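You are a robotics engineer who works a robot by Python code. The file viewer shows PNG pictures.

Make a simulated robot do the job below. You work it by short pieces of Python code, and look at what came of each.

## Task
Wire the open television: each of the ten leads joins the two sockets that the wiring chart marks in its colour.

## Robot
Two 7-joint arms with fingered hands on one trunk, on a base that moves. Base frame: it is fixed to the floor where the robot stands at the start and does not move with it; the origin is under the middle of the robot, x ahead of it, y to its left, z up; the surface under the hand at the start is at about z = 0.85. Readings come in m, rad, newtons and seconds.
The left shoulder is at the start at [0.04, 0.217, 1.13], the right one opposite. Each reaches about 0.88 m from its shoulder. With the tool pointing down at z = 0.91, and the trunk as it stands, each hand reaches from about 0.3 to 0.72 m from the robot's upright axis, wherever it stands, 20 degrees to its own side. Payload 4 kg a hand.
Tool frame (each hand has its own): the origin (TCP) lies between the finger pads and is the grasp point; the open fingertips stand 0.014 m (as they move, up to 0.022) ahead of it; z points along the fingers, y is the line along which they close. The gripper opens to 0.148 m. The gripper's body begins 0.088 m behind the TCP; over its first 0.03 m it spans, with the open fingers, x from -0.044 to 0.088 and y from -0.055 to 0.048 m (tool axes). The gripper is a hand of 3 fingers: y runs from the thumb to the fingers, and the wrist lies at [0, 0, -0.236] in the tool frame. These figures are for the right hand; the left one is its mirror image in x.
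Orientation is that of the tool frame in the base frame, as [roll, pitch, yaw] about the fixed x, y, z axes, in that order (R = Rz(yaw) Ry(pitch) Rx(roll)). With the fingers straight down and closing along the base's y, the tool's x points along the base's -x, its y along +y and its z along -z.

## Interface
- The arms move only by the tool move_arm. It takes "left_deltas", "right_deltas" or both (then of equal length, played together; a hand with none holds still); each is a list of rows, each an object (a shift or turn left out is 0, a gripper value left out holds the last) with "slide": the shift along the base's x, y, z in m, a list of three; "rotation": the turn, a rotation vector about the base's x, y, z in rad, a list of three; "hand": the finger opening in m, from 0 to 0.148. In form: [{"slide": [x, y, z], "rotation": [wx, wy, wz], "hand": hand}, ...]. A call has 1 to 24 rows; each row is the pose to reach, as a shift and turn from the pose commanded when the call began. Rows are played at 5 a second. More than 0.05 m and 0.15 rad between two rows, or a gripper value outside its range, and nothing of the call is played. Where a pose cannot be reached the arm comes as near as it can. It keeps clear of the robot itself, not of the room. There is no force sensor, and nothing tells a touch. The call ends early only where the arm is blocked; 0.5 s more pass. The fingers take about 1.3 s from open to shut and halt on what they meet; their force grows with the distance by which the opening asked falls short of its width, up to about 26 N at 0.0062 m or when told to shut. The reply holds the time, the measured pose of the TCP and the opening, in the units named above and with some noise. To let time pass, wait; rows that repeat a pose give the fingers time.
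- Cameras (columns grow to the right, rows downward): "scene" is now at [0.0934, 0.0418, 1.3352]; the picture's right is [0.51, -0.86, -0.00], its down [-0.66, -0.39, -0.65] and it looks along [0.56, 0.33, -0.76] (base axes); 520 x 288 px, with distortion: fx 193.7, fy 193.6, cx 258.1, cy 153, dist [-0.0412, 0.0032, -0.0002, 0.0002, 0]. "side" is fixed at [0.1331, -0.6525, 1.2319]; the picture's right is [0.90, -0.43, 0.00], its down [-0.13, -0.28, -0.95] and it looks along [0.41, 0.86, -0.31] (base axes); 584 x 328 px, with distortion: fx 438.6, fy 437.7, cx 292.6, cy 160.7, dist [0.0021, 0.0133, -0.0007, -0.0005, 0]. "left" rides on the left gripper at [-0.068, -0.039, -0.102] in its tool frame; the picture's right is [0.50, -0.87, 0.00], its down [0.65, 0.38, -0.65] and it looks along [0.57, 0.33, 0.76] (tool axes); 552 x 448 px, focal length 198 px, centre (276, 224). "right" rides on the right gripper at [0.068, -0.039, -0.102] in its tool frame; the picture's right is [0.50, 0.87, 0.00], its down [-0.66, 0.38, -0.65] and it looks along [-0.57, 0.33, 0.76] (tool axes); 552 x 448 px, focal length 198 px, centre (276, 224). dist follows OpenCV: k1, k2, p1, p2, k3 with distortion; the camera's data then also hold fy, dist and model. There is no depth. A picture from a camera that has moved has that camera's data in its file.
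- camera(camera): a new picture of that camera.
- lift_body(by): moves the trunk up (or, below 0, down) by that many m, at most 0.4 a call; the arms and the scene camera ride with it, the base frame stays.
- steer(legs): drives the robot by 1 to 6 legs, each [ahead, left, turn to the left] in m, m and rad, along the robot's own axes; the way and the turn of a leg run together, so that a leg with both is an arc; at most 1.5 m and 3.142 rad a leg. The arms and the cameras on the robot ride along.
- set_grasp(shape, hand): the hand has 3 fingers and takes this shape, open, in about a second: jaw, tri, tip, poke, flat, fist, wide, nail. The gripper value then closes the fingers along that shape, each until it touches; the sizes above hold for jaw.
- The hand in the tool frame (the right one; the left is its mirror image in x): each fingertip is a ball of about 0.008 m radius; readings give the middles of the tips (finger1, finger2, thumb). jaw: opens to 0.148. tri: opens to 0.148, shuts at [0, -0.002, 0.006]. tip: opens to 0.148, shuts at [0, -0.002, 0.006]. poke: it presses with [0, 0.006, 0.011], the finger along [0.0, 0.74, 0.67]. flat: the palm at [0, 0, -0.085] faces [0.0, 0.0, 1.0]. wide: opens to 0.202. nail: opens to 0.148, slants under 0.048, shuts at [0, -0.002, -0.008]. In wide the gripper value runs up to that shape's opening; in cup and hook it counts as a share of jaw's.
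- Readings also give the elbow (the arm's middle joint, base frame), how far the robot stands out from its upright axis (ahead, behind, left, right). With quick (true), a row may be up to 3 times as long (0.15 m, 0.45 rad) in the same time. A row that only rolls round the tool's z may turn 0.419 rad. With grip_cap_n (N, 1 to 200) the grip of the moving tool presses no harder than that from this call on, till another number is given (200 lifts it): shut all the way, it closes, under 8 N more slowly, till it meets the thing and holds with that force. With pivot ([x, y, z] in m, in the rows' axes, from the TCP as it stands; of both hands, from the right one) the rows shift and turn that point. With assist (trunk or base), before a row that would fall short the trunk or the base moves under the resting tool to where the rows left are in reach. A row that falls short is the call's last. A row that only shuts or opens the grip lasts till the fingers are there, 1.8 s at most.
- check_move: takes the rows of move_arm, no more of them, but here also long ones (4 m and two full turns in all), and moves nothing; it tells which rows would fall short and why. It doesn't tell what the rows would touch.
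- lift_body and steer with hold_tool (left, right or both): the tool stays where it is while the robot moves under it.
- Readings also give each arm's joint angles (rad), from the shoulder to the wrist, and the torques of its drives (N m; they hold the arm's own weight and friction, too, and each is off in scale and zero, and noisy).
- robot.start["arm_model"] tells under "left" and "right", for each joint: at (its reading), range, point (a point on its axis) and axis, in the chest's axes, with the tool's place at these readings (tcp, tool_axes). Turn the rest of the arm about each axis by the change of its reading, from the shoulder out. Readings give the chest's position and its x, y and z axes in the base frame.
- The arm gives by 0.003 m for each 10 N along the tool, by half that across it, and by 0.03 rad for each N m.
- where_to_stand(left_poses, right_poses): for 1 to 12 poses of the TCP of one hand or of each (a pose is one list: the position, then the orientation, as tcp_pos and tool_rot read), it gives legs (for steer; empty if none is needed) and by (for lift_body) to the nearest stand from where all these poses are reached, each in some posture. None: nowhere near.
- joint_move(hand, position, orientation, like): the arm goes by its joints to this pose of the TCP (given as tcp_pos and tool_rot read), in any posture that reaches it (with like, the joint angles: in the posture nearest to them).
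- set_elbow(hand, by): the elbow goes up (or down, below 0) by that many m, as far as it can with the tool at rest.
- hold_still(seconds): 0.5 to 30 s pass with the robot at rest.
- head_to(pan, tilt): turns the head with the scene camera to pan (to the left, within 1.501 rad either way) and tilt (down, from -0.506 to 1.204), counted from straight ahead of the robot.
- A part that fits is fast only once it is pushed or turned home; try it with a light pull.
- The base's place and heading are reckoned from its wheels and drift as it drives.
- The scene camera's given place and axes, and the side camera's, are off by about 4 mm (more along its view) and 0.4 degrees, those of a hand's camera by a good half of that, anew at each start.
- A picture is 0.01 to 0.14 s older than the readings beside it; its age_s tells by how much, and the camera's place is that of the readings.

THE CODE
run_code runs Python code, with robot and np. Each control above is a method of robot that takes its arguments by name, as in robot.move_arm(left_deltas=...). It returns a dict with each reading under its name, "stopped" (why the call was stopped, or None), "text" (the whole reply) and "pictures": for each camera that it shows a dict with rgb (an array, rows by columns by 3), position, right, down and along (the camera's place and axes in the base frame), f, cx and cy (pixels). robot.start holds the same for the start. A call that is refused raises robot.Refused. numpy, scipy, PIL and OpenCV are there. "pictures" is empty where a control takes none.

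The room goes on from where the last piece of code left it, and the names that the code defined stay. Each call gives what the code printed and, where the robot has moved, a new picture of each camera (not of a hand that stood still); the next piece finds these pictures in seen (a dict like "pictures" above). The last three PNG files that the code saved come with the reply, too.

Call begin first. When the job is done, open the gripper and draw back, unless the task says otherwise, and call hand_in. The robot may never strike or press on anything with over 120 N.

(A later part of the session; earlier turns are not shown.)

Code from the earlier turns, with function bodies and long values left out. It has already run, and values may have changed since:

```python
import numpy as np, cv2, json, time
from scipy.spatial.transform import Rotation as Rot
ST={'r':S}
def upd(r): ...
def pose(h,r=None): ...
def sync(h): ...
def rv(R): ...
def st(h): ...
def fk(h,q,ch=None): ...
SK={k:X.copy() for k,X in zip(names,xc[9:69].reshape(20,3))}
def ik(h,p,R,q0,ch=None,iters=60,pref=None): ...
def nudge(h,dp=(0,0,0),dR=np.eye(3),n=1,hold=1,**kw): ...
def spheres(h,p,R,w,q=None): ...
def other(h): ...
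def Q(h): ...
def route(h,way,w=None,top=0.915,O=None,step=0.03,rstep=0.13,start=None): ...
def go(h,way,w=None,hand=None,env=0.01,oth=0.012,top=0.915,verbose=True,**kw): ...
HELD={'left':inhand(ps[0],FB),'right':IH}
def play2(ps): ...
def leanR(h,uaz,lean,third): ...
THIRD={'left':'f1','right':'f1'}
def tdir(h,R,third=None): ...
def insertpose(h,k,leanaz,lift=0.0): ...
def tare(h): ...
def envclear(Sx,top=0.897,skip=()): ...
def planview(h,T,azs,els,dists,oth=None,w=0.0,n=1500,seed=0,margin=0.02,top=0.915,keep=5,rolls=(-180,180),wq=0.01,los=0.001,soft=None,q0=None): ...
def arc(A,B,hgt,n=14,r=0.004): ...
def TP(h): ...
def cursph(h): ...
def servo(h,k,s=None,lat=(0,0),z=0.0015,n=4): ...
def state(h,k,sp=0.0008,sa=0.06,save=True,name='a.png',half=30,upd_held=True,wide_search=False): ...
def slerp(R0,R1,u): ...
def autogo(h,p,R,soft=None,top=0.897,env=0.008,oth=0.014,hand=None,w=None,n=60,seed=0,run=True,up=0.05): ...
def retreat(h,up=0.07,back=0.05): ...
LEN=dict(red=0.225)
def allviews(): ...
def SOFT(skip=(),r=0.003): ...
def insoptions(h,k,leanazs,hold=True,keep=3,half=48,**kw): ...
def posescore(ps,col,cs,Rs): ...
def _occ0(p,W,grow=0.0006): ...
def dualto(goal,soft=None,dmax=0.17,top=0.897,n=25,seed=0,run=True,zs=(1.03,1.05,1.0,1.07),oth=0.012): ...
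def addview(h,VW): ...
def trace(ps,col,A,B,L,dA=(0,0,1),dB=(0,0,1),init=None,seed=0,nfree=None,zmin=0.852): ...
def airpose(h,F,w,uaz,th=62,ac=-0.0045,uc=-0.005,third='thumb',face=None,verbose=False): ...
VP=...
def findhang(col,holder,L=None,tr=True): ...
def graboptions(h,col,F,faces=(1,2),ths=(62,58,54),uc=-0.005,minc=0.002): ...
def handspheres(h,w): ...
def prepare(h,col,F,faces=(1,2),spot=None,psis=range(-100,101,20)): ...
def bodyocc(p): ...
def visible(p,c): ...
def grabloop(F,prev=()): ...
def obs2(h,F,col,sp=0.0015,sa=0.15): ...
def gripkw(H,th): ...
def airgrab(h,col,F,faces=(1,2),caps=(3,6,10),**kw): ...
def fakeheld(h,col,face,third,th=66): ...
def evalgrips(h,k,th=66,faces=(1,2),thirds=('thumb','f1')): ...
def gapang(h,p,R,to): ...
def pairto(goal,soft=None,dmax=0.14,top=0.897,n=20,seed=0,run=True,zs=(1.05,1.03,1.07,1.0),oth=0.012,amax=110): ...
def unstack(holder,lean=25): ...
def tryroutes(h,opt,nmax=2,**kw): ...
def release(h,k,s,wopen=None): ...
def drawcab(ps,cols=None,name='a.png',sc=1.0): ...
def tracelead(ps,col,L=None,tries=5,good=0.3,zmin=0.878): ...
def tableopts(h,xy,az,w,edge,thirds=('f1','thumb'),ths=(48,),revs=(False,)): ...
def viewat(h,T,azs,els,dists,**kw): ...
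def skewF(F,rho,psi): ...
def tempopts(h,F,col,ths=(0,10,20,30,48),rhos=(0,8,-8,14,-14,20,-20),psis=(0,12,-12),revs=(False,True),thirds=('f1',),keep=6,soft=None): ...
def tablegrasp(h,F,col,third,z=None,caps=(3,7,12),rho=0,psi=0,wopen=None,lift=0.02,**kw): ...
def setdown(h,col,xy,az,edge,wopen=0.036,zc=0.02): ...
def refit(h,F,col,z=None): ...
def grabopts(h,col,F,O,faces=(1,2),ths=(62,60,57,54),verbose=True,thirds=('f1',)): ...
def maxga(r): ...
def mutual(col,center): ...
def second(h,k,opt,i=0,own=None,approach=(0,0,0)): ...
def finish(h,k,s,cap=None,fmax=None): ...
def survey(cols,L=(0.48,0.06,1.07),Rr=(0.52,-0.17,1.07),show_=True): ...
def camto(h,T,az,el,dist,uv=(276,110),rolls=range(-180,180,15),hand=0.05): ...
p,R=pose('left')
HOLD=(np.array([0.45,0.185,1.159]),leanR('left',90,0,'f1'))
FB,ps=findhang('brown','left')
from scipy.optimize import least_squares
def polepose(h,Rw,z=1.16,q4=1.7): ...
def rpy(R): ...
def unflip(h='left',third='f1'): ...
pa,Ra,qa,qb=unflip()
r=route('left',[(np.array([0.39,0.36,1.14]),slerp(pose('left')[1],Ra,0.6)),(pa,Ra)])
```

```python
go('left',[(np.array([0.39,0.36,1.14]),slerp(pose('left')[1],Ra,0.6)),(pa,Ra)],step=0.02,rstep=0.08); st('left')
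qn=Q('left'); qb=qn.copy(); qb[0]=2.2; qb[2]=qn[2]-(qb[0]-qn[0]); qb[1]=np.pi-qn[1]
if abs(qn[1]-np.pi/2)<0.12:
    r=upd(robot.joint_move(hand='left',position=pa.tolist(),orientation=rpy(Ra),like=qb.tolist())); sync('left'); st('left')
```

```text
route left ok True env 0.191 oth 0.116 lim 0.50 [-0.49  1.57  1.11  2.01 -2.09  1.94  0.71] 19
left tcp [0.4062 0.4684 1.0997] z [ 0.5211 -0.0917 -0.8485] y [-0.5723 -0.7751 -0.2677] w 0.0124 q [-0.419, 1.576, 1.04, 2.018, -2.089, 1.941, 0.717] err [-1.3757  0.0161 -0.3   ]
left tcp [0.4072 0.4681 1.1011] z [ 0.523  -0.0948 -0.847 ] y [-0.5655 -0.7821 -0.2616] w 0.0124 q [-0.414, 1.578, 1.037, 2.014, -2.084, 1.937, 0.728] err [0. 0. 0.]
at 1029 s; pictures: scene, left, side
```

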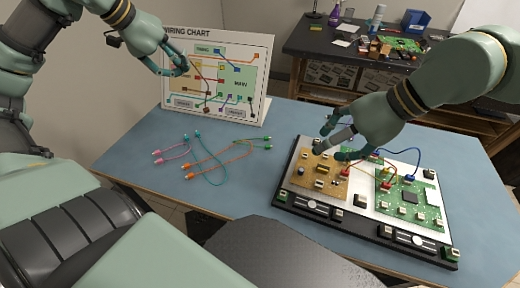

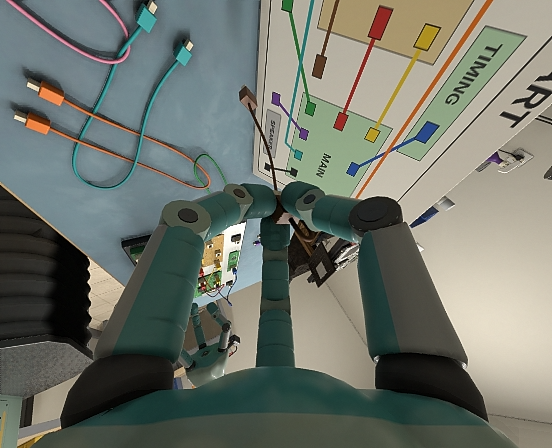

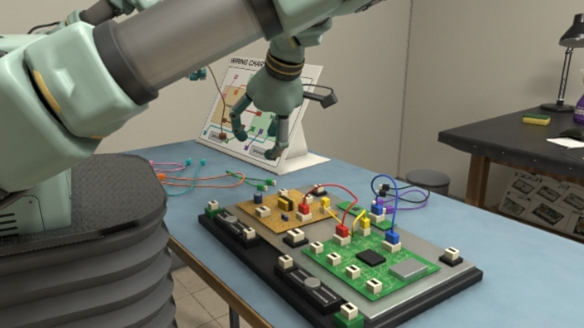

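```python
print(r['text'][:1500]); print(qb)
```

```text
clock: 1028.5
left_tcp_pos: [0.4072, 0.4681, 1.1011]
left_tool_rot: [-2.842, -0.481, -0.768]
left_width: 0.0124
left_shape: jaw
left_fingertips: [[-0.0063, 0.0044, 0.0041], [0.011, 0.0063, 0.0052], [0.0, -0.0135, 0.0051]]
left_joint angles: [-0.414, 1.578, 1.037, 2.014, -2.084, 1.937, 0.728]
left_joint torques: [5.69, 13.56, 5.47, -1.39, -0.16, -0.29, -0.08]
left_elbow: [0.0656, 0.5804, 1.1519]
right_tcp_pos: [0.4167, 0.0578, 1.0262]
right_tool_rot: [-2.856, 0.45, -0.893]
right_width: 0.0499
right_shape: jaw
right_fingertips: [[0.0283, 0.0163, 0.0061], [-0.0284, 0.0164, 0.0056], [-0.0009, -0.0332, 0.0058]]
right_joint angles: [2.08, 0.38, -1.895, 1.918, -1.234, 0.935, 0.457]
right_joint torques: [21.07, 0.77, 7.1, -3.59, 0.15, -0.05, 0.06]
right_elbow: [0.3506, -0.326, 1.2933]
trunk travel left (down, up): [-0.301, 0.205]
robot x, y, heading: [-0.0024, 0.002, 0.001]
stands out: [0.521, 0.276, 0.648, 0.39]
chest position: [0.0036, 0.0028, 1.1293]
chest axes: [[1.0, 0.0, -0.0034], [0.0, 1.0, -0.0018], [0.0034, 0.0018, 1.0]]
head pan, tilt: [0.536, 0.86]
[ 2.2     1.5656 -1.579   2.018  -2.089   1.941   0.717 ]
at 1029 s; pictures: none, as the robot has not moved
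```

```python
pt_,Rt_=np.array([0.40,0.38,1.14]),leanR('left',140,15,'f1'); qb2,e=ik('left',pt_,Rt_,np.array([2.1,1.2,-1.7,1.9,-2,2,0.5])); qn=Q('left'); print(np.round(qb2,2),e)
for u in np.linspace(0,1,7):
    q=qn+(qb2-qn)*u; p,R=fk('left',q)[:2]; print(np.round(p,3),np.round(R[:,2],2),round(envclear(spheres('left',p,R,0.012,q)).min(),3))
```

```text
[ 2.32  1.24 -1.69  1.85 -1.96  2.26  0.24] 3.771980910972282e-06
[0.402 0.467 1.104] [ 0.53 -0.09 -0.85] 0.199
[0.393 0.466 1.087] [ 0.48 -0.17 -0.86] 0.197
[0.395 0.446 1.074] [ 0.43 -0.26 -0.87] 0.191
[0.404 0.415 1.074] [ 0.36 -0.33 -0.87] 0.188
[0.41  0.387 1.087] [ 0.28 -0.34 -0.9 ] 0.194
[0.408 0.373 1.111] [ 0.23 -0.28 -0.93] 0.21
[0.395 0.38  1.142] [ 0.2  -0.17 -0.97] 0.235
at 1029 s; pictures: none, as the robot has not moved
```

```python
nudge('left',[0,0,0.02],n=2)
r=upd(robot.joint_move(hand='left',position=pt_.tolist(),orientation=rpy(Rt_),like=qb2.tolist())); sync('left'); st('left')
```

```text
Traceback (most recent call last):
  File "code158", line 3, in <module>
    r=upd(robot.joint_move(hand='left',position=pt_.tolist(),orientation=rpy(Rt_),like=qb2.tolist())); sync('left'); st('left')
          ~~~~~~~~~~~~~~~~^^^^^^^^^^^^^^^^^^^^^^^^^^^^^^^^^^^^^^^^^^^^^^^^^^^^^^^^^^^^^^^^^^^^^^^^^^
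Refused: it found no way there; nothing moved
at 1030 s; pictures: scene, left, side
```

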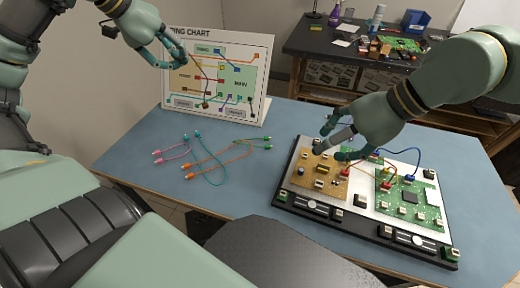

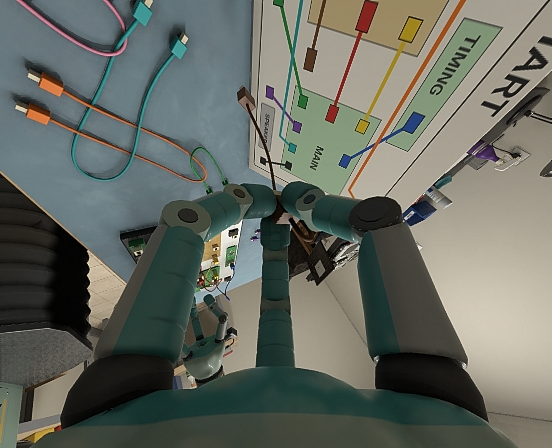

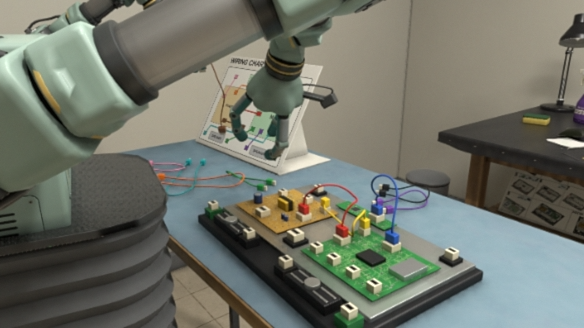

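```python
r=upd(robot.set_elbow(hand='left',by=-0.1)); sync('left'); st('left'); print(r['left_elbow'])
r_=route('left',[(np.array([0.44,0.36,1.13]),leanR('left',140,25,'f1')),HOLD]); print(r_['ok'],np.round(r_['q'],2))
```

```text
left tcp [0.4079 0.4677 1.1202] z [ 0.5232 -0.0938 -0.847 ] y [-0.564  -0.7832 -0.2616] w 0.0124 q [-0.494, 1.621, 1.164, 1.969, -2.075, 1.988, 0.702] err [0. 0. 0.]
[0.0733, 0.58, 1.1608]
True [-0.93  2.52  1.49  1.63 -1.87  2.31 -0.31]
at 1031 s; pictures: scene, side
```

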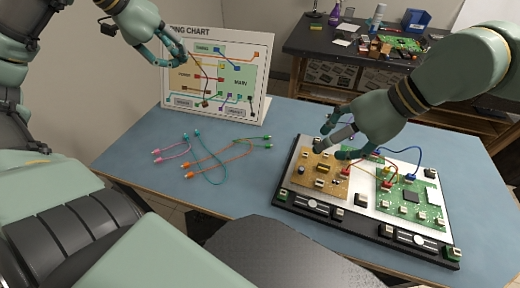

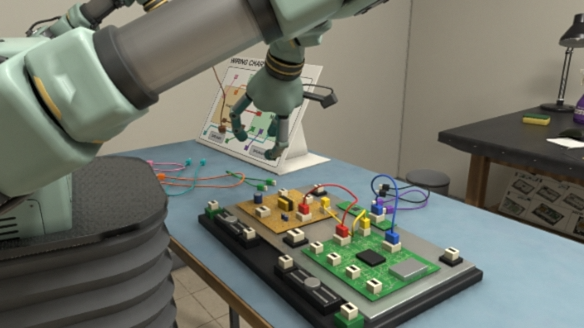

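```python
print([l for l in r['text'].split('\n') if not l.startswith(('left_','right_'))])
p,R=pose('left')
for d in ([-0.08,0,0],[0,0,-0.05],[-0.08,0,-0.04],[-0.08,-0.04,-0.04],[-0.05,0.05,-0.04],[0,-0.06,-0.04]):
    r_=route('left',[(p+d,R)],step=0.01); print(d,r_['ok'],np.round(r_['q'],2))
```

```text
['clock: 1031.0', 'left hand out of reach, approached as far as the arm can: row 1', 'trunk travel left (down, up): [-0.3, 0.206]', 'robot x, y, heading: [-0.0024, 0.002, 0.001]', 'stands out: [0.521, 0.276, 0.647, 0.39]', 'chest position: [0.0041, 0.0017, 1.1244]', 'chest axes: [[1.0, 0.0, -0.0035], [0.0, 1.0, -0.0018], [0.0035, 0.0018, 1.0]]', 'head pan, tilt: [0.536, 0.86]']
[-0.08, 0, 0] True [-0.4   1.46  1.31  2.13 -2.24  2.38  0.52]
[0, 0, -0.05] True [-0.55  1.53  1.11  2.05 -2.1   1.88  0.75]
[-0.08, 0, -0.04] True [-0.45  1.37  1.29  2.2  -2.24  2.28  0.56]
[-0.08, -0.04, -0.04] True [-0.43  1.42  1.25  2.31 -2.15  2.2   0.77]
[-0.05, 0.05, -0.04] True [-0.49  1.4   1.24  1.99 -2.25  2.2   0.41]
[0, -0.06, -0.04] True [-0.57  1.64  1.12  2.19 -2.04  1.81  1.01]
at 1031 s; pictures: none, as the robot has not moved
```

```python
p,R=pose('left'); go('left',[(p+[-0.09,0,-0.025],R)],step=0.015); st('left')
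r=upd(robot.set_elbow(hand='left',by=-0.1)); sync('left'); st('left'); print(r['left_elbow'])
r_=route('left',[(np.array([0.44,0.36,1.11]),leanR('left',140,25,'f1')),HOLD]); print(r_['ok'],np.round(r_['q'],2))
```

```text
route left ok True env 0.210 oth 0.359 lim 0.32 [-0.43  1.39  1.33  2.19 -2.26  2.37  0.51] 7
left tcp [0.3186 0.4669 1.0959] z [ 0.523  -0.0948 -0.847 ] y [-0.5655 -0.7821 -0.2616] w 0.0119 q [-0.41, 1.388, 1.314, 2.197, -2.258, 2.37, 0.517] err [ 0.7 -0.8  0.7]
left tcp [0.3186 0.4667 1.0959] z [ 0.523  -0.0948 -0.847 ] y [-0.5655 -0.7821 -0.2616] w 0.0119 q [0.113, 1.346, 0.902, 2.189, -2.527, 2.688, 0.3] err [0. 0. 0.]
[0.0656, 0.578, 1.0641]
True [-0.82  2.54  1.32  1.62 -1.7   2.16 -0.28]
at 1035 s; pictures: scene, left, side
```

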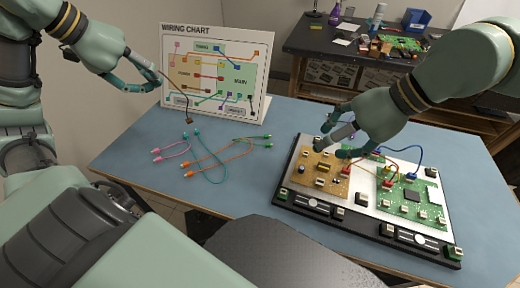

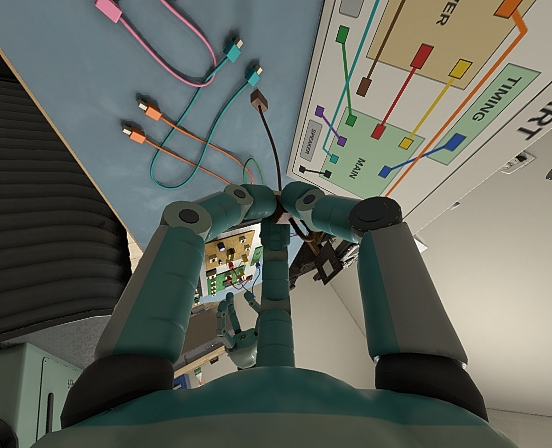

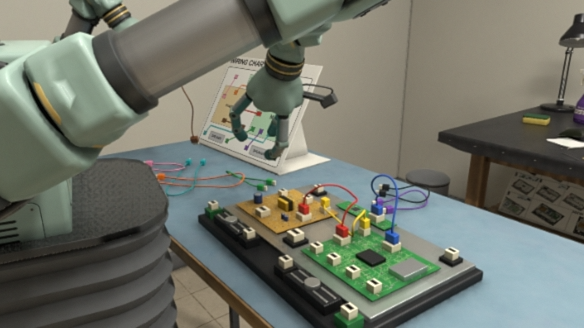

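```python
p,R=pose('left'); go('left',[(p+[0.09,-0.03,0.03],leanR('left',170,60,'f1'))],step=0.015,rstep=0.08); st('left')
r=upd(robot.set_elbow(hand='left',by=-0.14)); sync('left'); st('left'); print(r['left_elbow'])
for via in ([(np.array([0.50,0.30,1.12]),leanR('left',170,60,'f1'))],[(np.array([0.55,0.22,1.13]),leanR('left',160,60,'f1'))],[(np.array([0.55,0.22,1.13]),leanR('left',140,60,'f1')),(np.array([0.50,0.17,1.13]),leanR('left',110,30,'f1'))]):
    r_=route('left',via); r2_=route('left',via+[HOLD]); print(r_['ok'],np.round(r_['q'],2),r2_['ok'],round(r2_['env'],3),round(r2_['oth'],3),np.round(r2_['q'],2))
```

```text
route left ok True env 0.081 oth 0.333 lim 0.22 [ 0.47  1.05  0.66  2.3  -2.58  2.29  0.53] 7
left tcp [0.4086 0.4376 1.1255] z [ 0.852  -0.1499 -0.5017] y [-0.3975 -0.8088 -0.4335] w 0.0118 q [0.354, 1.115, 0.702, 2.304, -2.449, 2.121, 0.66] err [ 0.   0.9 -0.4]
left tcp [0.4086 0.4376 1.1255] z [ 0.8527 -0.147  -0.5014] y [-0.3952 -0.8091 -0.4349] w 0.0118 q [0.517, 1.018, 0.66, 2.304, -2.648, 2.379, 0.466] err [0. 0. 0.]
[0.1464, 0.537, 0.9813]
True [ 1.01  0.94 -0.23  2.38 -2.84  2.17  1.01] True 0.077 0.103 [ 2.04  0.6  -1.37  1.61 -2.24  2.66 -0.49]
True [ 1.16  0.77 -0.43  2.22 -2.81  2.05  0.99] True 0.077 0.102 [ 2.06  0.6  -1.4   1.61 -2.2   2.62 -0.46]
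True [ 1.5   0.64 -0.66  1.7  -2.39  2.48 -0.03] True 0.076 0.092 [ 2.01  0.59 -1.32  1.61 -2.33  2.74 -0.55]
at 1039 s; pictures: scene, left, side
```

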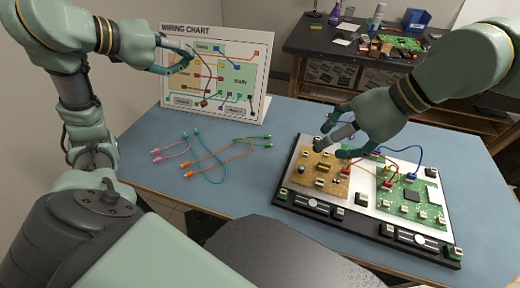

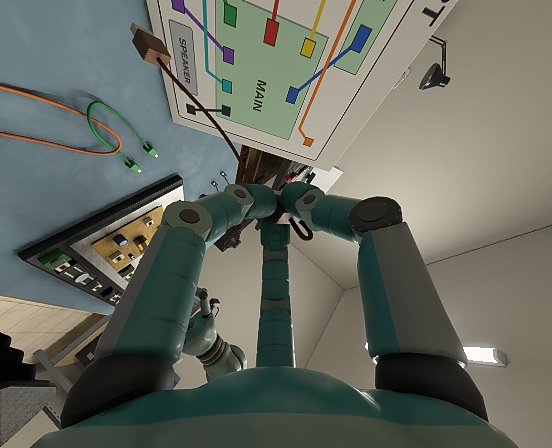

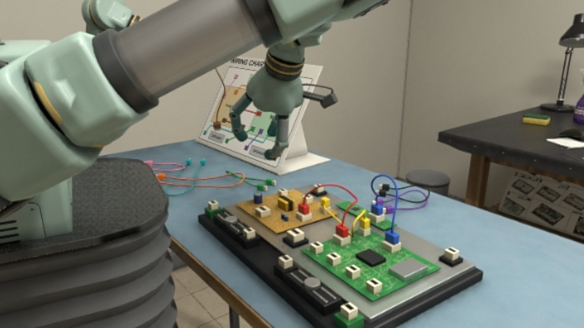

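```python
go('left',[(np.array([0.48,0.28,1.15]),leanR('left',150,50,'f1'))],step=0.015,rstep=0.08); st('left')
go('left',[(HOLD[0]+[0.02,0.02,0],leanR('left',120,20,'f1'))],step=0.015,rstep=0.08); upd(robot.set_elbow(hand='left',by=0.08)); sync('left'); st('left')
go('left',[HOLD],step=0.015,rstep=0.08); st('left')
FB,ps=findhang('brown','left')
op=grabopts('right','brown',FB,cursph('left'))
```

```text
route left ok True env 0.082 oth 0.189 lim 0.26 [ 1.18  0.87 -0.17  2.14 -2.61  2.4   0.56] 12
left tcp [0.4791 0.2792 1.1492] z [ 0.6641 -0.3864 -0.6401] y [-0.7122 -0.5875 -0.3842] w 0.0118 q [1.204, 0.948, -0.246, 2.159, -2.449, 2.22, 0.698] err [-0.9 -0.8 -0.8]
route left ok True env 0.175 oth 0.119 lim 0.32 [ 1.76  0.75 -0.92  1.72 -2.3   2.54  0.11] 10
left tcp [0.4692 0.2073 1.1594] z [ 0.1675 -0.2939 -0.9411] y [-0.9855 -0.0238 -0.1679] w 0.0119 q [2.224, 0.841, -1.653, 1.719, -1.637, 1.888, 0.344] err [0. 0. 0.]
route left ok True env 0.228 oth 0.103 lim 0.63 [ 2.34  0.6  -1.84  1.62 -1.68  2.14 -0.28] 8
left tcp [0.4507 0.1831 1.1593] z [ 0.0026 -0.0027 -1.    ] y [-0.8657  0.5005 -0.0036] w 0.0119 q [2.335, 0.597, -1.831, 1.623, -1.688, 2.142, -0.271] err [ 0.7 -1.9  0.3]
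c [0.4694 0.1551 0.9664] a [ 0.302 -0.21  -0.93 ] Y [ 0.551  0.834 -0.009] q [0.58 0.78] sd [0.4 0.4 0.6 0.8 0.5 0.8] s [167. 168. 167.]
vox 0.83 Z az -33 rel [ 0.018 -0.028 -0.193]
cord cost 0.41 len 0.211 [[-2.0, 2.0, 7.0], [-9.0, 1.0, 32.0], [-19.0, -2.0, 67.0], [-29.0, 1.0, 104.0], [-35.0, 3.0, 139.0], [-32.0, -2.0, 167.0], [-25.0, -3.0, 186.0], [-19.0, 6.0, 194.0]]
  opt face 1 -123 f1 cord in the way -0.004
  opt face 2 -33 f1 th 57 cord 0.006 oth -0.031 env 0.058 soft 0.129 lim 0.18
at 1052 s; pictures: scene, left, side, a.png
```

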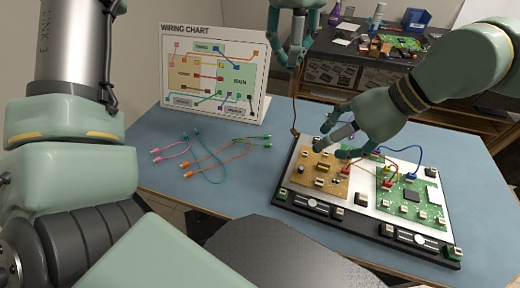

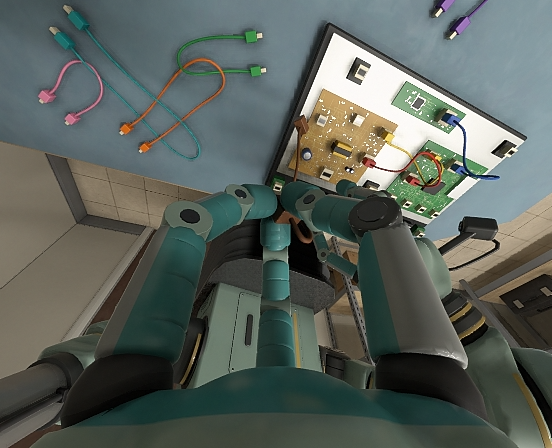

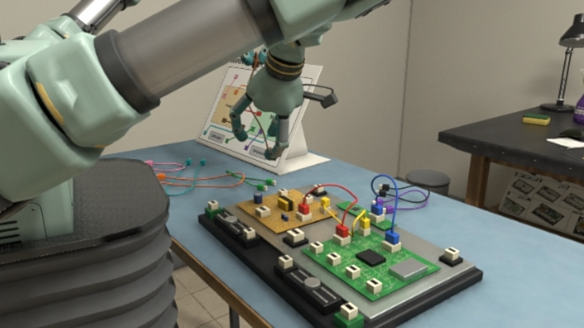

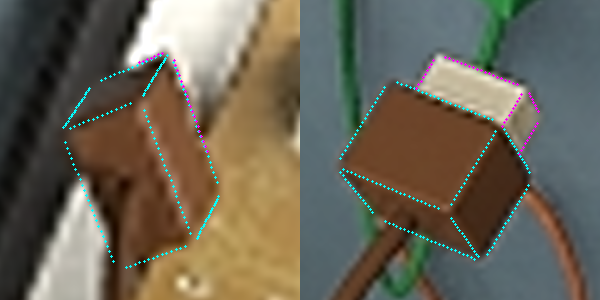

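```python
F=airgrab('right','brown',FB,faces=(1,),caps=(3,6,12),ths=(57,54,51,48))
```

```text
opt face 1 -123 f1 th 48 cord 0.007 oth 0.074 env 0.045 soft 0.098 lim 0.21
chosen face 1 -123 f1 {'th': 48, 'ac': -0.005, 'uc': 0.0005}
autogo right try 0 env 0.055 oth 0.052 [ 2.26  0.01 -2.11  2.29 -2.61  1.07  2.32] 6
   pre 3 [0.68 0.65 0.61] [-2.6 -1.9 -0.4]
   views 3 3 q [0.6  0.68 0.59 0.67 0.65 0.61] lat 0.5 rot 3 1view depth 3.1 moved [-0.2 -0.  -0.1] err [ 3.6  5.5 -0.6] [-0.4  0.2  0.3]
   views 3 3 q [0.68 0.69 0.62 0.69 0.66 0.59] lat 0.3 rot 3 1view depth 2.9 moved [ 0.   0.1 -0. ] err [0.2 0.3 0. ] [-0.1 -0.2 -0.4]
   cap 3 w 0.0103 r [ 8.4 11.4 12.2] z [3.9 4.8 5.3]
   cap 6 w 0.0091 r [ 8.6 10.3 11.2] z [3.7 6.3 5.2]
   cap 12 w 0.009 r [ 8.6 10.3 11.2] z [3.7 6.3 5.2]
c [0.4673 0.1542 0.9679] a [ 0.518  0.236 -0.822] Y [0.325 0.835 0.444] q [0.54] sd [0.5 0.7 0.6 1.1 0.9 1.4] s [16. 17.]
   w 0.0096 tips [[-1.8, -16.0, -0.3], [-2.7, -3.8, -10.2], [-3.7, -1.7, 9.5]] r [ 8.6 10.2 11.7] theta 80
at 1064 s; pictures: scene, right, side, a.png
```

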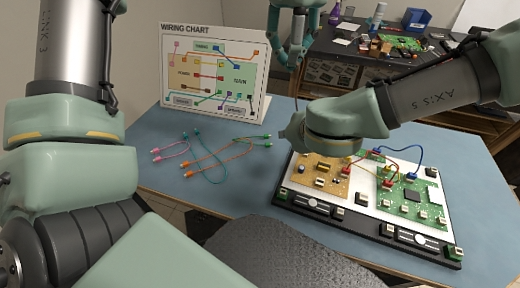

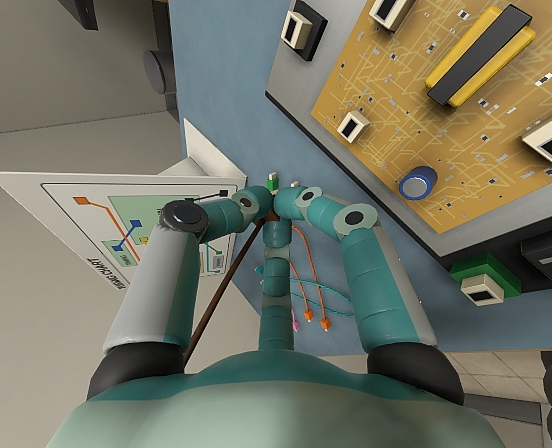

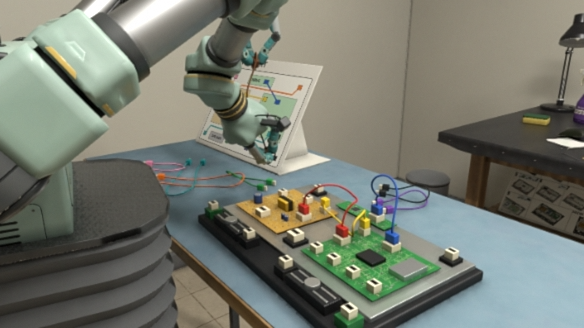

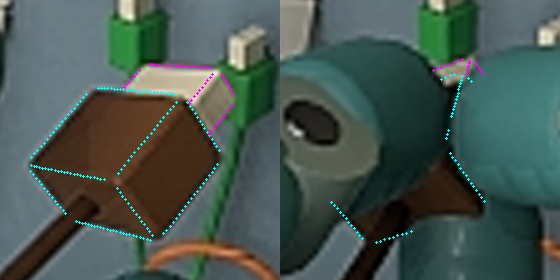

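```python
def unstack(holder,lean=25):
    g=other(holder); pg,Rg=pose(g); gd=-tdir(g,Rg)*[1,1,0]; gd/=np.linalg.norm(gd); side=np.array([0,-1. if holder=='right' else 1.,0]); d=gd+side; d/=np.linalg.norm(d); az=np.degrees(np.arctan2(d[1],d[0]))
    p,R=pose(holder); R1=leanR(holder,az,lean,THIRD[holder]); d0=min(np.linalg.norm(p-pg),0.165)
    way=[(pg+d*d0*0.5+[0,0,d0*0.8],slerp(R,R1,0.6)),(pg+d*0.105+[0,0,0.04],R1)]
    go(holder,way,step=0.015,rstep=0.09,oth=0.008)
unstack('left'); mutual('brown',[0.46,0.09,1.02])
IO=insoptions('left','brownA',[99],els=(15,38),keep=3,half=55,dmax=0.125)
IO2=insoptions('right','brownB',[-81],els=(15,38),keep=3,half=55,dmax=0.125)
```

```text
route left ok True env 0.091 oth 0.066 lim 0.81 [ 1.91  0.98 -1.73  1.7  -1.53  1.72 -0.49] 12
97 mutual candidates
route2 True None {'left': np.float64(0.09), 'right': np.float64(0.06)} oth 0.032 dist 0.105 {'left': [1.82, 0.54, -1.77, 1.26, -1.35, 2.1, -1.3], 'right': [2.24, 0.19, -1.99, 2.05, -1.82, 1.0, 1.99]}
left q [0.57 0.6 ] [150, 95] [51. 51. 51.] tips [[2.4, 15.8, -1.2], [-2.8, 2.5, -11.3], [-2.8, 2.4, 11.2]] theta 65 moved [ 1.6 -0.1 -1.4] [  0.4   0.3 -17.4]
right q [0.72 0.55] [112, 38] [107. 107. 103.] tips [[-2.2, -15.6, 2.0], [-4.8, -5.3, -9.7], [-3.0, -3.2, 9.9]] theta 78 moved [-1.6  0.1  1. ] [ 3.5 -4.4 -0.9]
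lean 99 env 0.0046 lim 0.29 soft 0.054 [ 1.73  0.69 -1.76  2.22 -1.91  1.17  0.87]
     0.155 [ 0.3606 -0.0627  0.9301] [ 1.83  0.77 -1.97  2.09 -1.12  0.96 -0.55] {'camaz': -69, 'el': 32, 'dist': 0.186, 'az': -114, 'uaz': -65, 'lean': 42, 'roll': -16, 'uv': [197.0, 54.0], 'pen': 0.0}
     0.156 [ 0.358  -0.0401  0.9262] [ 2.01  0.66 -2.17  2.2  -1.14  0.66 -0.24] {'camaz': -72, 'el': 36, 'dist': 0.173, 'az': -121, 'uaz': -74, 'lean': 37, 'roll': -19, 'uv': [207.0, 80.0], 'pen': 0.0}
     0.157 [ 0.3397 -0.0433  0.9307] [ 2.19  0.59 -2.39  2.34 -1.15  0.37  0.06] {'camaz': -83, 'el': 36, 'dist': 0.183, 'az': -129, 'uaz': -82, 'lean': 37, 'roll': -20, 'uv': [198.0, 64.0], 'pen': 0.0}
lean -81 env 0.0092 lim 0.46 soft 0.012 [ 2.01  0.46 -2.11  1.94 -1.43  1.18  0.15]
     0.154 [0.3567 0.0087 0.9316] [ 1.61  0.74 -1.66  2.26 -1.66  0.93  0.16] {'camaz': 81, 'el': 37, 'dist': 0.176, 'az': 131, 'uaz': 82, 'lean': 41, 'roll': 22, 'uv': [329.0, 64.0], 'pen': 0.0}
     0.156 [0.4036 0.021  0.9326] [ 1.49  0.62 -1.56  1.73 -1.23  1.41 -0.79] {'camaz': 52, 'el': 28, 'dist': 0.175, 'az': 103, 'uaz': 54, 'lean': 50, 'roll': 10, 'uv': [322.0, 86.0], 'pen': 0.0}
     0.156 [0.3597 0.0242 0.9275] [ 1.7   0.69 -1.7   2.24 -1.68  1.07  0.21] {'camaz': 81, 'el': 36, 'dist': 0.183, 'az': 125, 'uaz': 80, 'lean': 32, 'roll': 16, 'uv': [371.0, 78.0], 'pen': 0.0}
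at 1070 s; pictures: scene, right, left, side, a.png
```

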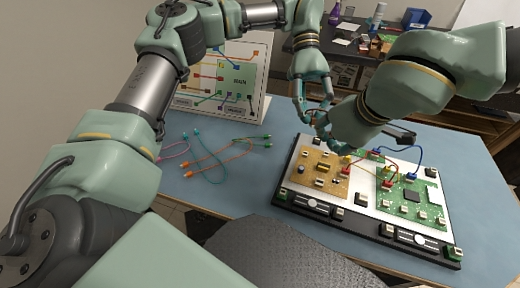

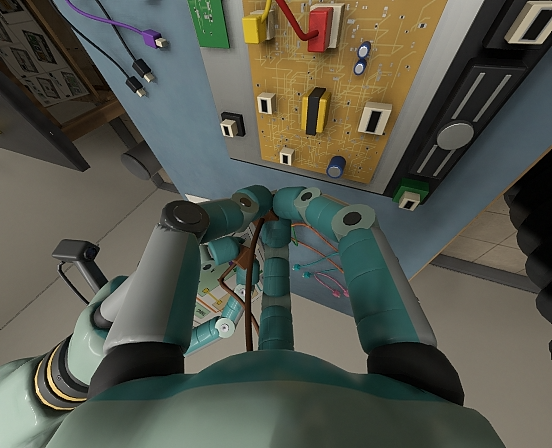

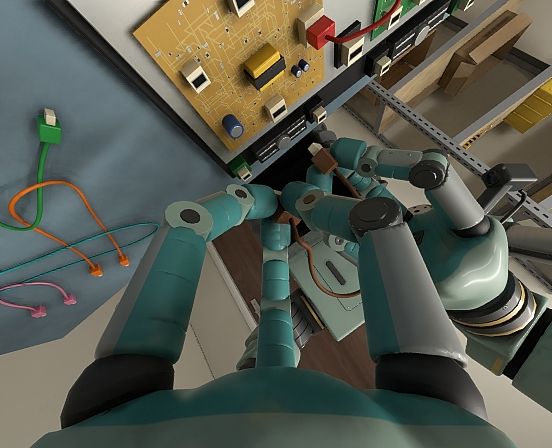

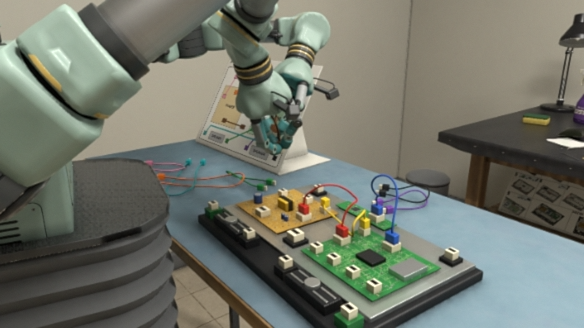

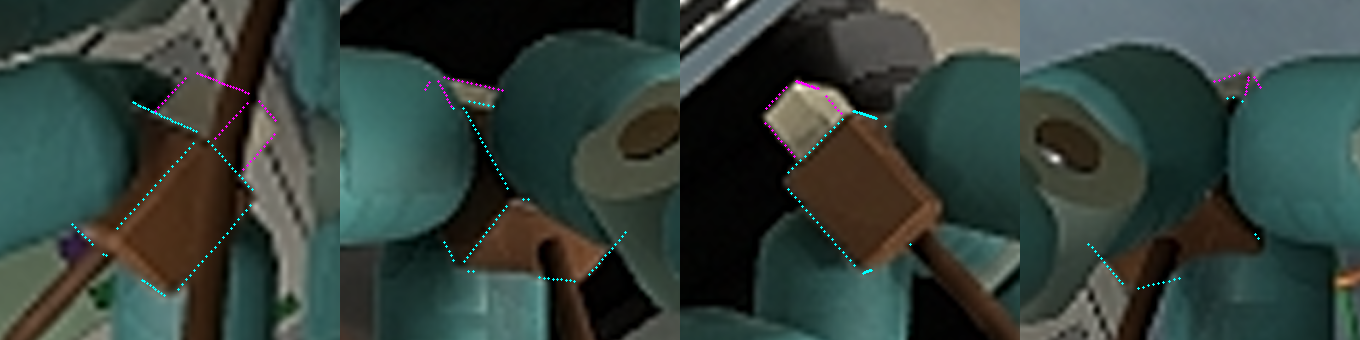

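```python
def first(h,k,opt,i=0,**kw):
    pI,RI,V=opt; r,c=tryroutes(h,(pI,RI,V[i:]),**kw); play2(r['ps']); print(c[4],'w',ST['r']['left_width'],ST['r']['right_width']); tare(h)
    s=state(h,k,sp=0.0012,sa=0.08,wide_search=True,save=False); return servo(h,k,s)
s=first('left','brownA',IO[99],zs=(1.0,1.02,0.99,1.04))
```

```text
route2 True None {'left': np.float64(0.008), 'right': np.float64(0.014)} oth 0.037 dist 0.125 {'left': [1.75, 0.69, -1.74, 2.22, -1.88, 1.19, 0.85], 'right': [1.72, 0.8, -1.82, 2.09, -1.24, 1.06, -0.5]}
soft 0.051 gapang 73 n 22
{'camaz': -69, 'el': 32, 'dist': 0.186, 'az': -114, 'uaz': -65, 'lean': 42, 'roll': -16, 'uv': [197.0, 54.0], 'pen': 0.0} w 0.012 0.0082
tip [ 0.8 -0.9  5.2] tilt [ 0.7 -0.8] yaw 1.3 q [0.72 0.64] [130, 75] ref 4 0 slip [-0.2  0.1 -0. ] [-0.7 -1.   1.2] tz 25.8 F [0.  0.9 0.3]
tip [-0.3 -0.4  1.3] tilt [ 0.3 -0.5] yaw 0.2 q [0.74 0.62] [155, 77] ref 4 0 slip [0.1 0.1 0. ] [-0.2  0.1 -0.1] tz 22.0 F [-0.2 -0.1  0. ]
[[2.1, 15.7, -0.9], [-3.0, 2.5, -11.1], [-2.7, 2.6, 9.8]]
at 1077 s; pictures: scene, right, left, side, b.png
```

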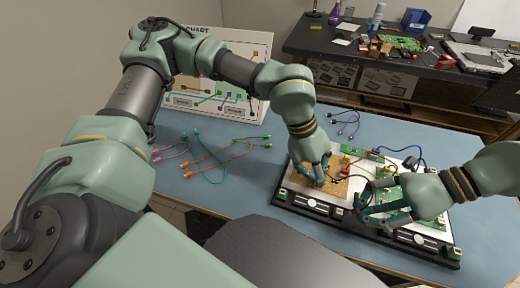

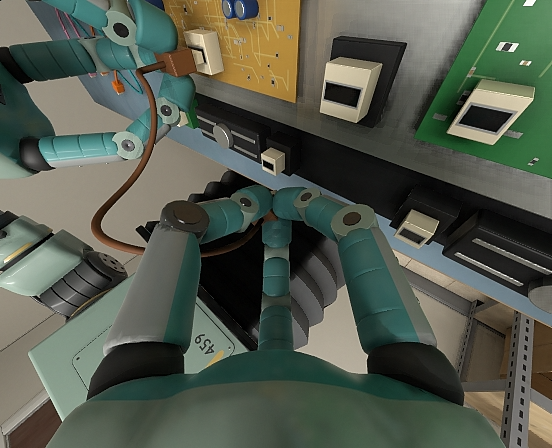

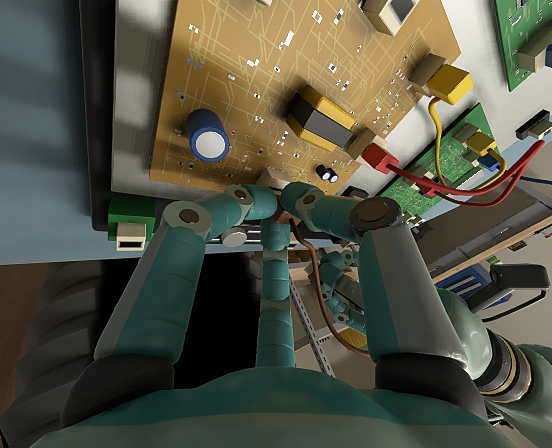

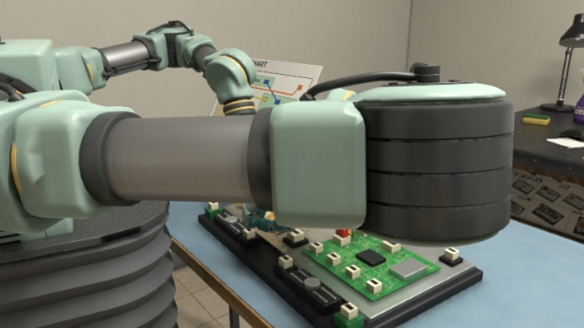

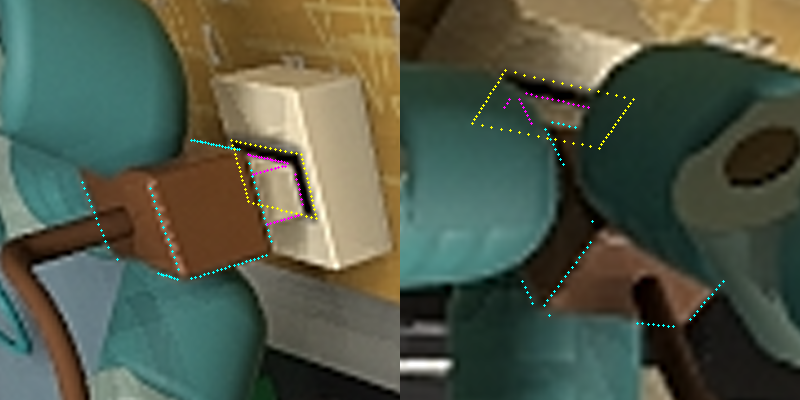

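```python
F=finish('left','brownA',s)
```

```text
tip [ 0.5 -0.7 -1.3] tilt [ 0.4 -0.1] yaw -0.3 q [0.57 0.63] [132, 57] ref 4 0 slip [-0.3  0.1  0.5] [ 0.5 -0.  -0.5] tz 18.8 F [0.3 0.5 2. ]
tip [ 0.2 -0.5 -1.8] tilt [ 1.  -2.5] yaw 0.4 q [0.55 0.7 ] [135, 44] ref 4 0 slip [ 0.2 -0.1  0.3] [-2.2 -0.7  0.7] tz 18.0 F [0.5 1.6 5.1]
tip [ 0.5 -0.3 -2.2] tilt [ 0.8 -3. ] yaw -1.9 q [0.64 0.59] [134, 58] ref 4 1 slip [0.4 0.7 0.9] [-2.1 -0.3 -2.2] tz 16.9 F [0.6 3.9 8.7]
tip [-0.   0.2 -6.5] tilt [-0.1  1.5] yaw 0.1 q [0.7  0.59] [90, 44] ref 4 1 slip [-0.5 -0.6 -0.6] [1.9 1.  1.9] tz 13.7 F [0.3 3.  7. ]
tip [-0.2 -0.2 -7.3] tilt [0.3 1.2] yaw 1.7 q [0.78 0.7 ] [88, 43] ref 4 1 slip [0.2 0.  0.2] [ 0.9 -0.2  1.8] tz 12.5 F [ 0.9  3.2 10.6]
tip [ 0.6 -0.2 -7.7] tilt [0.1 0.1] yaw -1.0 q [0.78 0.71] [98, 59] ref 4 1 slip [0.8 0.2 0.9] [ 0.   0.1 -2.7] tz 11.0 F [-1.  3. 15.]
tip [ 0.3 -0.3 -8.1] tilt [-0.1  1. ] yaw -1.4 q [0.73 0.65] [95, 60] ref 4 1 slip [-0.3 -0.6 -0.1] [ 1.   0.4 -0.4] tz 10.7 F [-2.   2.4 20.2]
[[1.3, 15.0, -0.9], [-1.6, 3.1, -11.7], [-0.3, 2.7, 9.7]]
unload F [ 9.1  7.3  2.5  0.9 -1.5]
brownA tip [ 0.07  0.58 -8.01] tilt [0.3 2.9] q [0.7  0.58] ref [4, 0]
  fine [[-0.1, -0.3, 0.3]] [0.  0.2 0.2]
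press (F,tz) [(5.7, 29.6), (9.3, 28.6), (13.8, 27.7), (19.0, 27.4)] [6.2 7.7 8.5]
brownA tip [ 0.17  0.46 -8.72] tilt [0.2 1.4] q [0.65 0.66] ref [4, 3]
at 1111 s; pictures: scene, left, side, a.png
```

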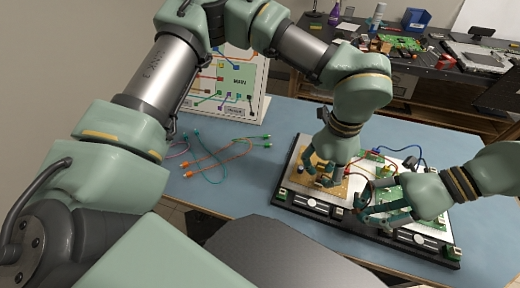

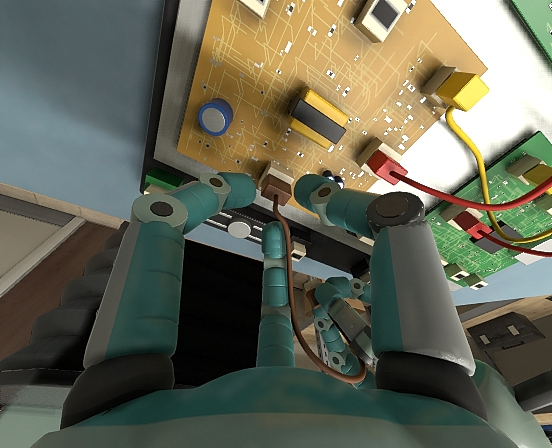

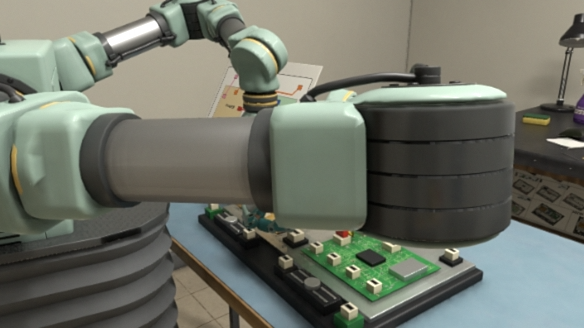

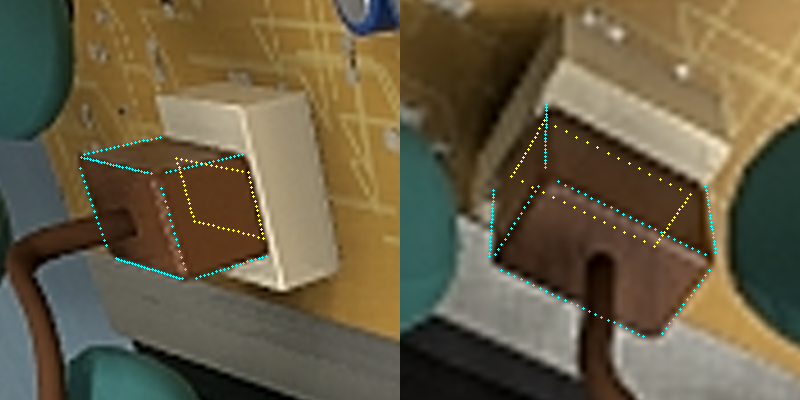

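```python
retreat('left',up=0.08,back=0.06)
ST['own']=arc(SK['brownA']+[0,0,0.016],SK['brownB']+[0,0.01,0.04],0.08)
IO=insoptions('right','brownB',[-81],hold=False,keep=4,half=50); pI,RI,V=IO[-81]
s=second('right','brownB',IO[-81],0)
```

```text
lean -81 env 0.0092 lim 0.53 soft 0.012 [ 1.96  0.48 -2.03  1.94 -1.51  1.26  0.16]
     0.113 [0.3784 0.0257 0.9587] [ 1.6   0.4  -1.75  1.44 -1.13  1.92 -0.53] (array([58.94, 17.44,  0.16]), array([446.,  62.]), -177, 0.0)
     0.118 [ 0.3093 -0.0401  0.9196] [ 1.58  0.57 -1.66  2.4  -2.02  0.94  1.53] (array([114.08,  19.53,   0.16]), array([459.,  96.]), -156, 0.0)
     0.128 [ 0.3029 -0.0903  0.9446] [ 1.87  0.15 -1.67  2.28 -2.    1.29  2.15] (array([143.29,  40.23,   0.18]), array([450.,  87.]), -145, 0.0)
     0.129 [0.3679 0.0303 0.9416] [ 1.26  0.56 -1.45  1.5  -1.06  1.81 -2.32] (array([63.46, 43.98,  0.16]), array([99., 85.]), -16, 0.003)
autogo right try 0 env 0.021 oth 0.040 [ 2.01  0.49 -2.01  1.93 -1.46  1.31  0.12] 6
Traceback (most recent call last):
  File "code168", line 5, in <module>
    s=second('right','brownB',IO[-81],0)
  File "code145", line 5, in second
    autogo(other(h),V[i][1],V[i][2],soft=np.vstack([SOFT(),ST['own']])); tare(h); print('w',ST['r'][h+'_width'])
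    ~~~~~~^^^^^^^^^^^^^^^^^^^^^^^^^^^^^^^^^^^^^^^^^^^^^^^^^^^^^^^^^^^^^
  File "code65", line 24, in autogo
    raise RuntimeError('no route')
RuntimeError: no route
at 1116 s; pictures: scene, right, left, side
```

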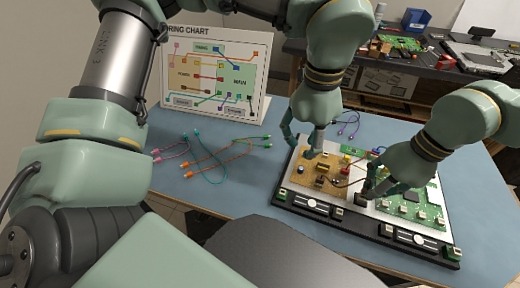

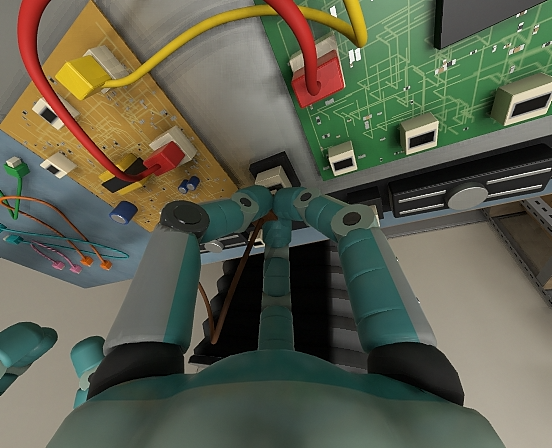

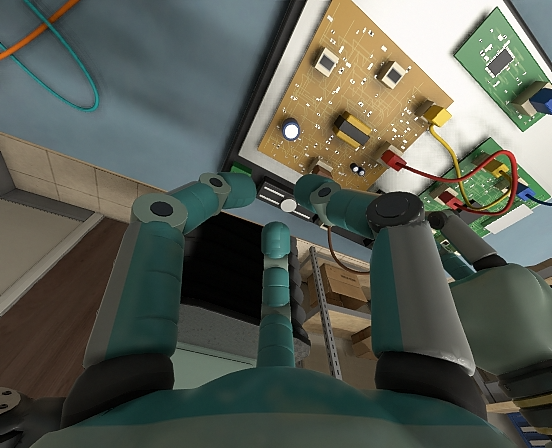

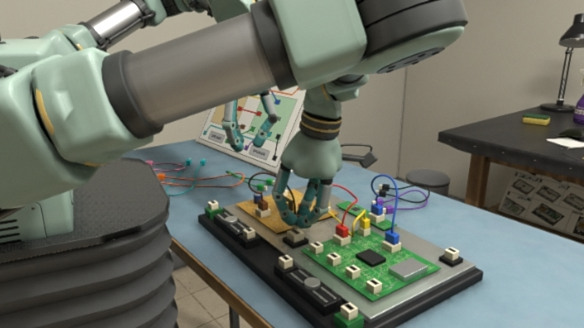

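```python
def owncord(h,k0):
    ps=allviews(); col=k0[:-1]; pa,Ra=pose(h); c,Rp=HELD[h]; A=SK[k0]+[0,0,0.016]; B=pa+Ra@(c-Rp[:,0]*0.008); L=LEN[col]; n=max(3,int(L/0.07)); t=np.linspace(0,1,n+2)[1:-1]; span=np.linalg.norm(B-A); hg=max(0.02,np.sqrt(max(L*L-span*span,0))*0.42); e=np.cross(B-A,[0,0,1.])/span; best=None
    for i,a in enumerate(np.radians([0,60,-60,110,-110])):
        C,cs,X=trace(ps,col,A,B,L,(0,0,0.3),-0.3*Ra@Rp[:,0],init=A+(B-A)*t[:,None]+np.outer(np.sin(np.pi*t)**0.6,e*np.sin(a)+[0,0,np.cos(a)])*hg,zmin=0.878,seed=i)
        if best is None or cs<best[1]: best=(C,cs)
        if cs<0.33: break
    print('own cord %.2f'%best[1],np.round(best[0][4::8],3).tolist()); ST['own']=np.c_[best[0][:-4:2],np.full(22,0.004)]
def watch(h,k,half=50,els=(14,42),skip=0):
    o=other(h); pI,RI=pose(h); gz=np.degrees(np.arctan2(*(-tdir(h,RI))[1::-1])); SI=[spheres(h,pI+[0,0,z],RI,TP(h),Q(h)) for z in (-0.005,-0.014,0.01)]; soft=np.vstack([SOFT(),ST['own']])
    V=planview(o,SK[k]+[0,0,0.003],(gz-half,gz+half),els,(0.125,0.22),oth=SI,w=TP(o),n=8000,top=0.897,soft=soft,keep=8)
    for c in V[skip:]:
        print('    ',round(c[0],3),c[1],np.round(c[4][:3],2),np.round(c[4][3]),round(c[4][4]),round(float(c[4][5]),3))
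        try: autogo(o,c[1],c[2],soft=soft,n=30); break
        except RuntimeError as e:
            if 'no route' not in str(e): raise
    else: raise RuntimeError('no view')
    tare(h); s=state(h,k,sp=0.0012,sa=0.08,wide_search=True,save=False); return servo(h,k,s)
def second(h,k,la,approach=(0,0,0),**kw):
    pI,RI,yd=insertpose(h,k,la); e=np.array(approach,float)
    autogo(h,pI+e+[0,0,0.028],RI,soft=SOFT(),env=0.004,up=0.03); go(h,[(pI+e+[0,0,0.02],RI),(pI+[0,0,0.014],RI)],top=0.896,env=0.003,step=0.008,verbose=False); print('w',ST['r'][h+'_width'])
    owncord(h,k[:-1]+('A' if k[-1]=='B' else 'B')); return watch(h,k,**kw)
owncord('right','brownA'); s=watch('right','brownB')
```

```text
own cord 0.43 [[0.402, 0.037, 0.921], [0.375, 0.008, 0.955], [0.366, -0.01, 0.981], [0.386, -0.028, 0.993], [0.414, -0.049, 0.977], [0.423, -0.063, 0.935]]
     0.119 [ 0.3476 -0.0207  0.9345] [83.5  24.91  0.15] [410. 109.] -163 0.0
autogo left try 3 env 0.015 oth 0.016 [ 1.61  0.55 -1.67  1.99 -1.32  1.16  0.53] 15
tip [1.1 1.1 5.6] tilt [ 1.  -2.4] yaw 3.9 q [0.66 0.52] [159, 54] ref 1 4 slip [0.3 0.  0.7] [-2.6 -1.3  3.9] tz 28.3 F [ 0.1 -0.4 -0.1]
tip [0.3 0.8 2. ] tilt [-0.6 -1. ] yaw 2.2 q [0.62 0.47] [158, 57] ref 0 3 slip [0.5 0.  0. ] [-0.7  0.3  1.1] tz 24.3 F [ 0.3  0.5 -0.6]
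tip [-0.  -0.2  1.9] tilt [-0.  -0.1] yaw -0.7 q [0.65 0.48] [158, 56] ref 0 4 slip [-0.2  0.1 -0.1] [ 0.3 -0.3 -1.2] tz 24.2 F [-0.  -0.9  0.5]
[[-0.7, -15.8, 0.3], [-3.5, -4.5, -8.9], [-2.1, -4.0, 9.0]]
at 1123 s; pictures: scene, right, left, side, b.png
```

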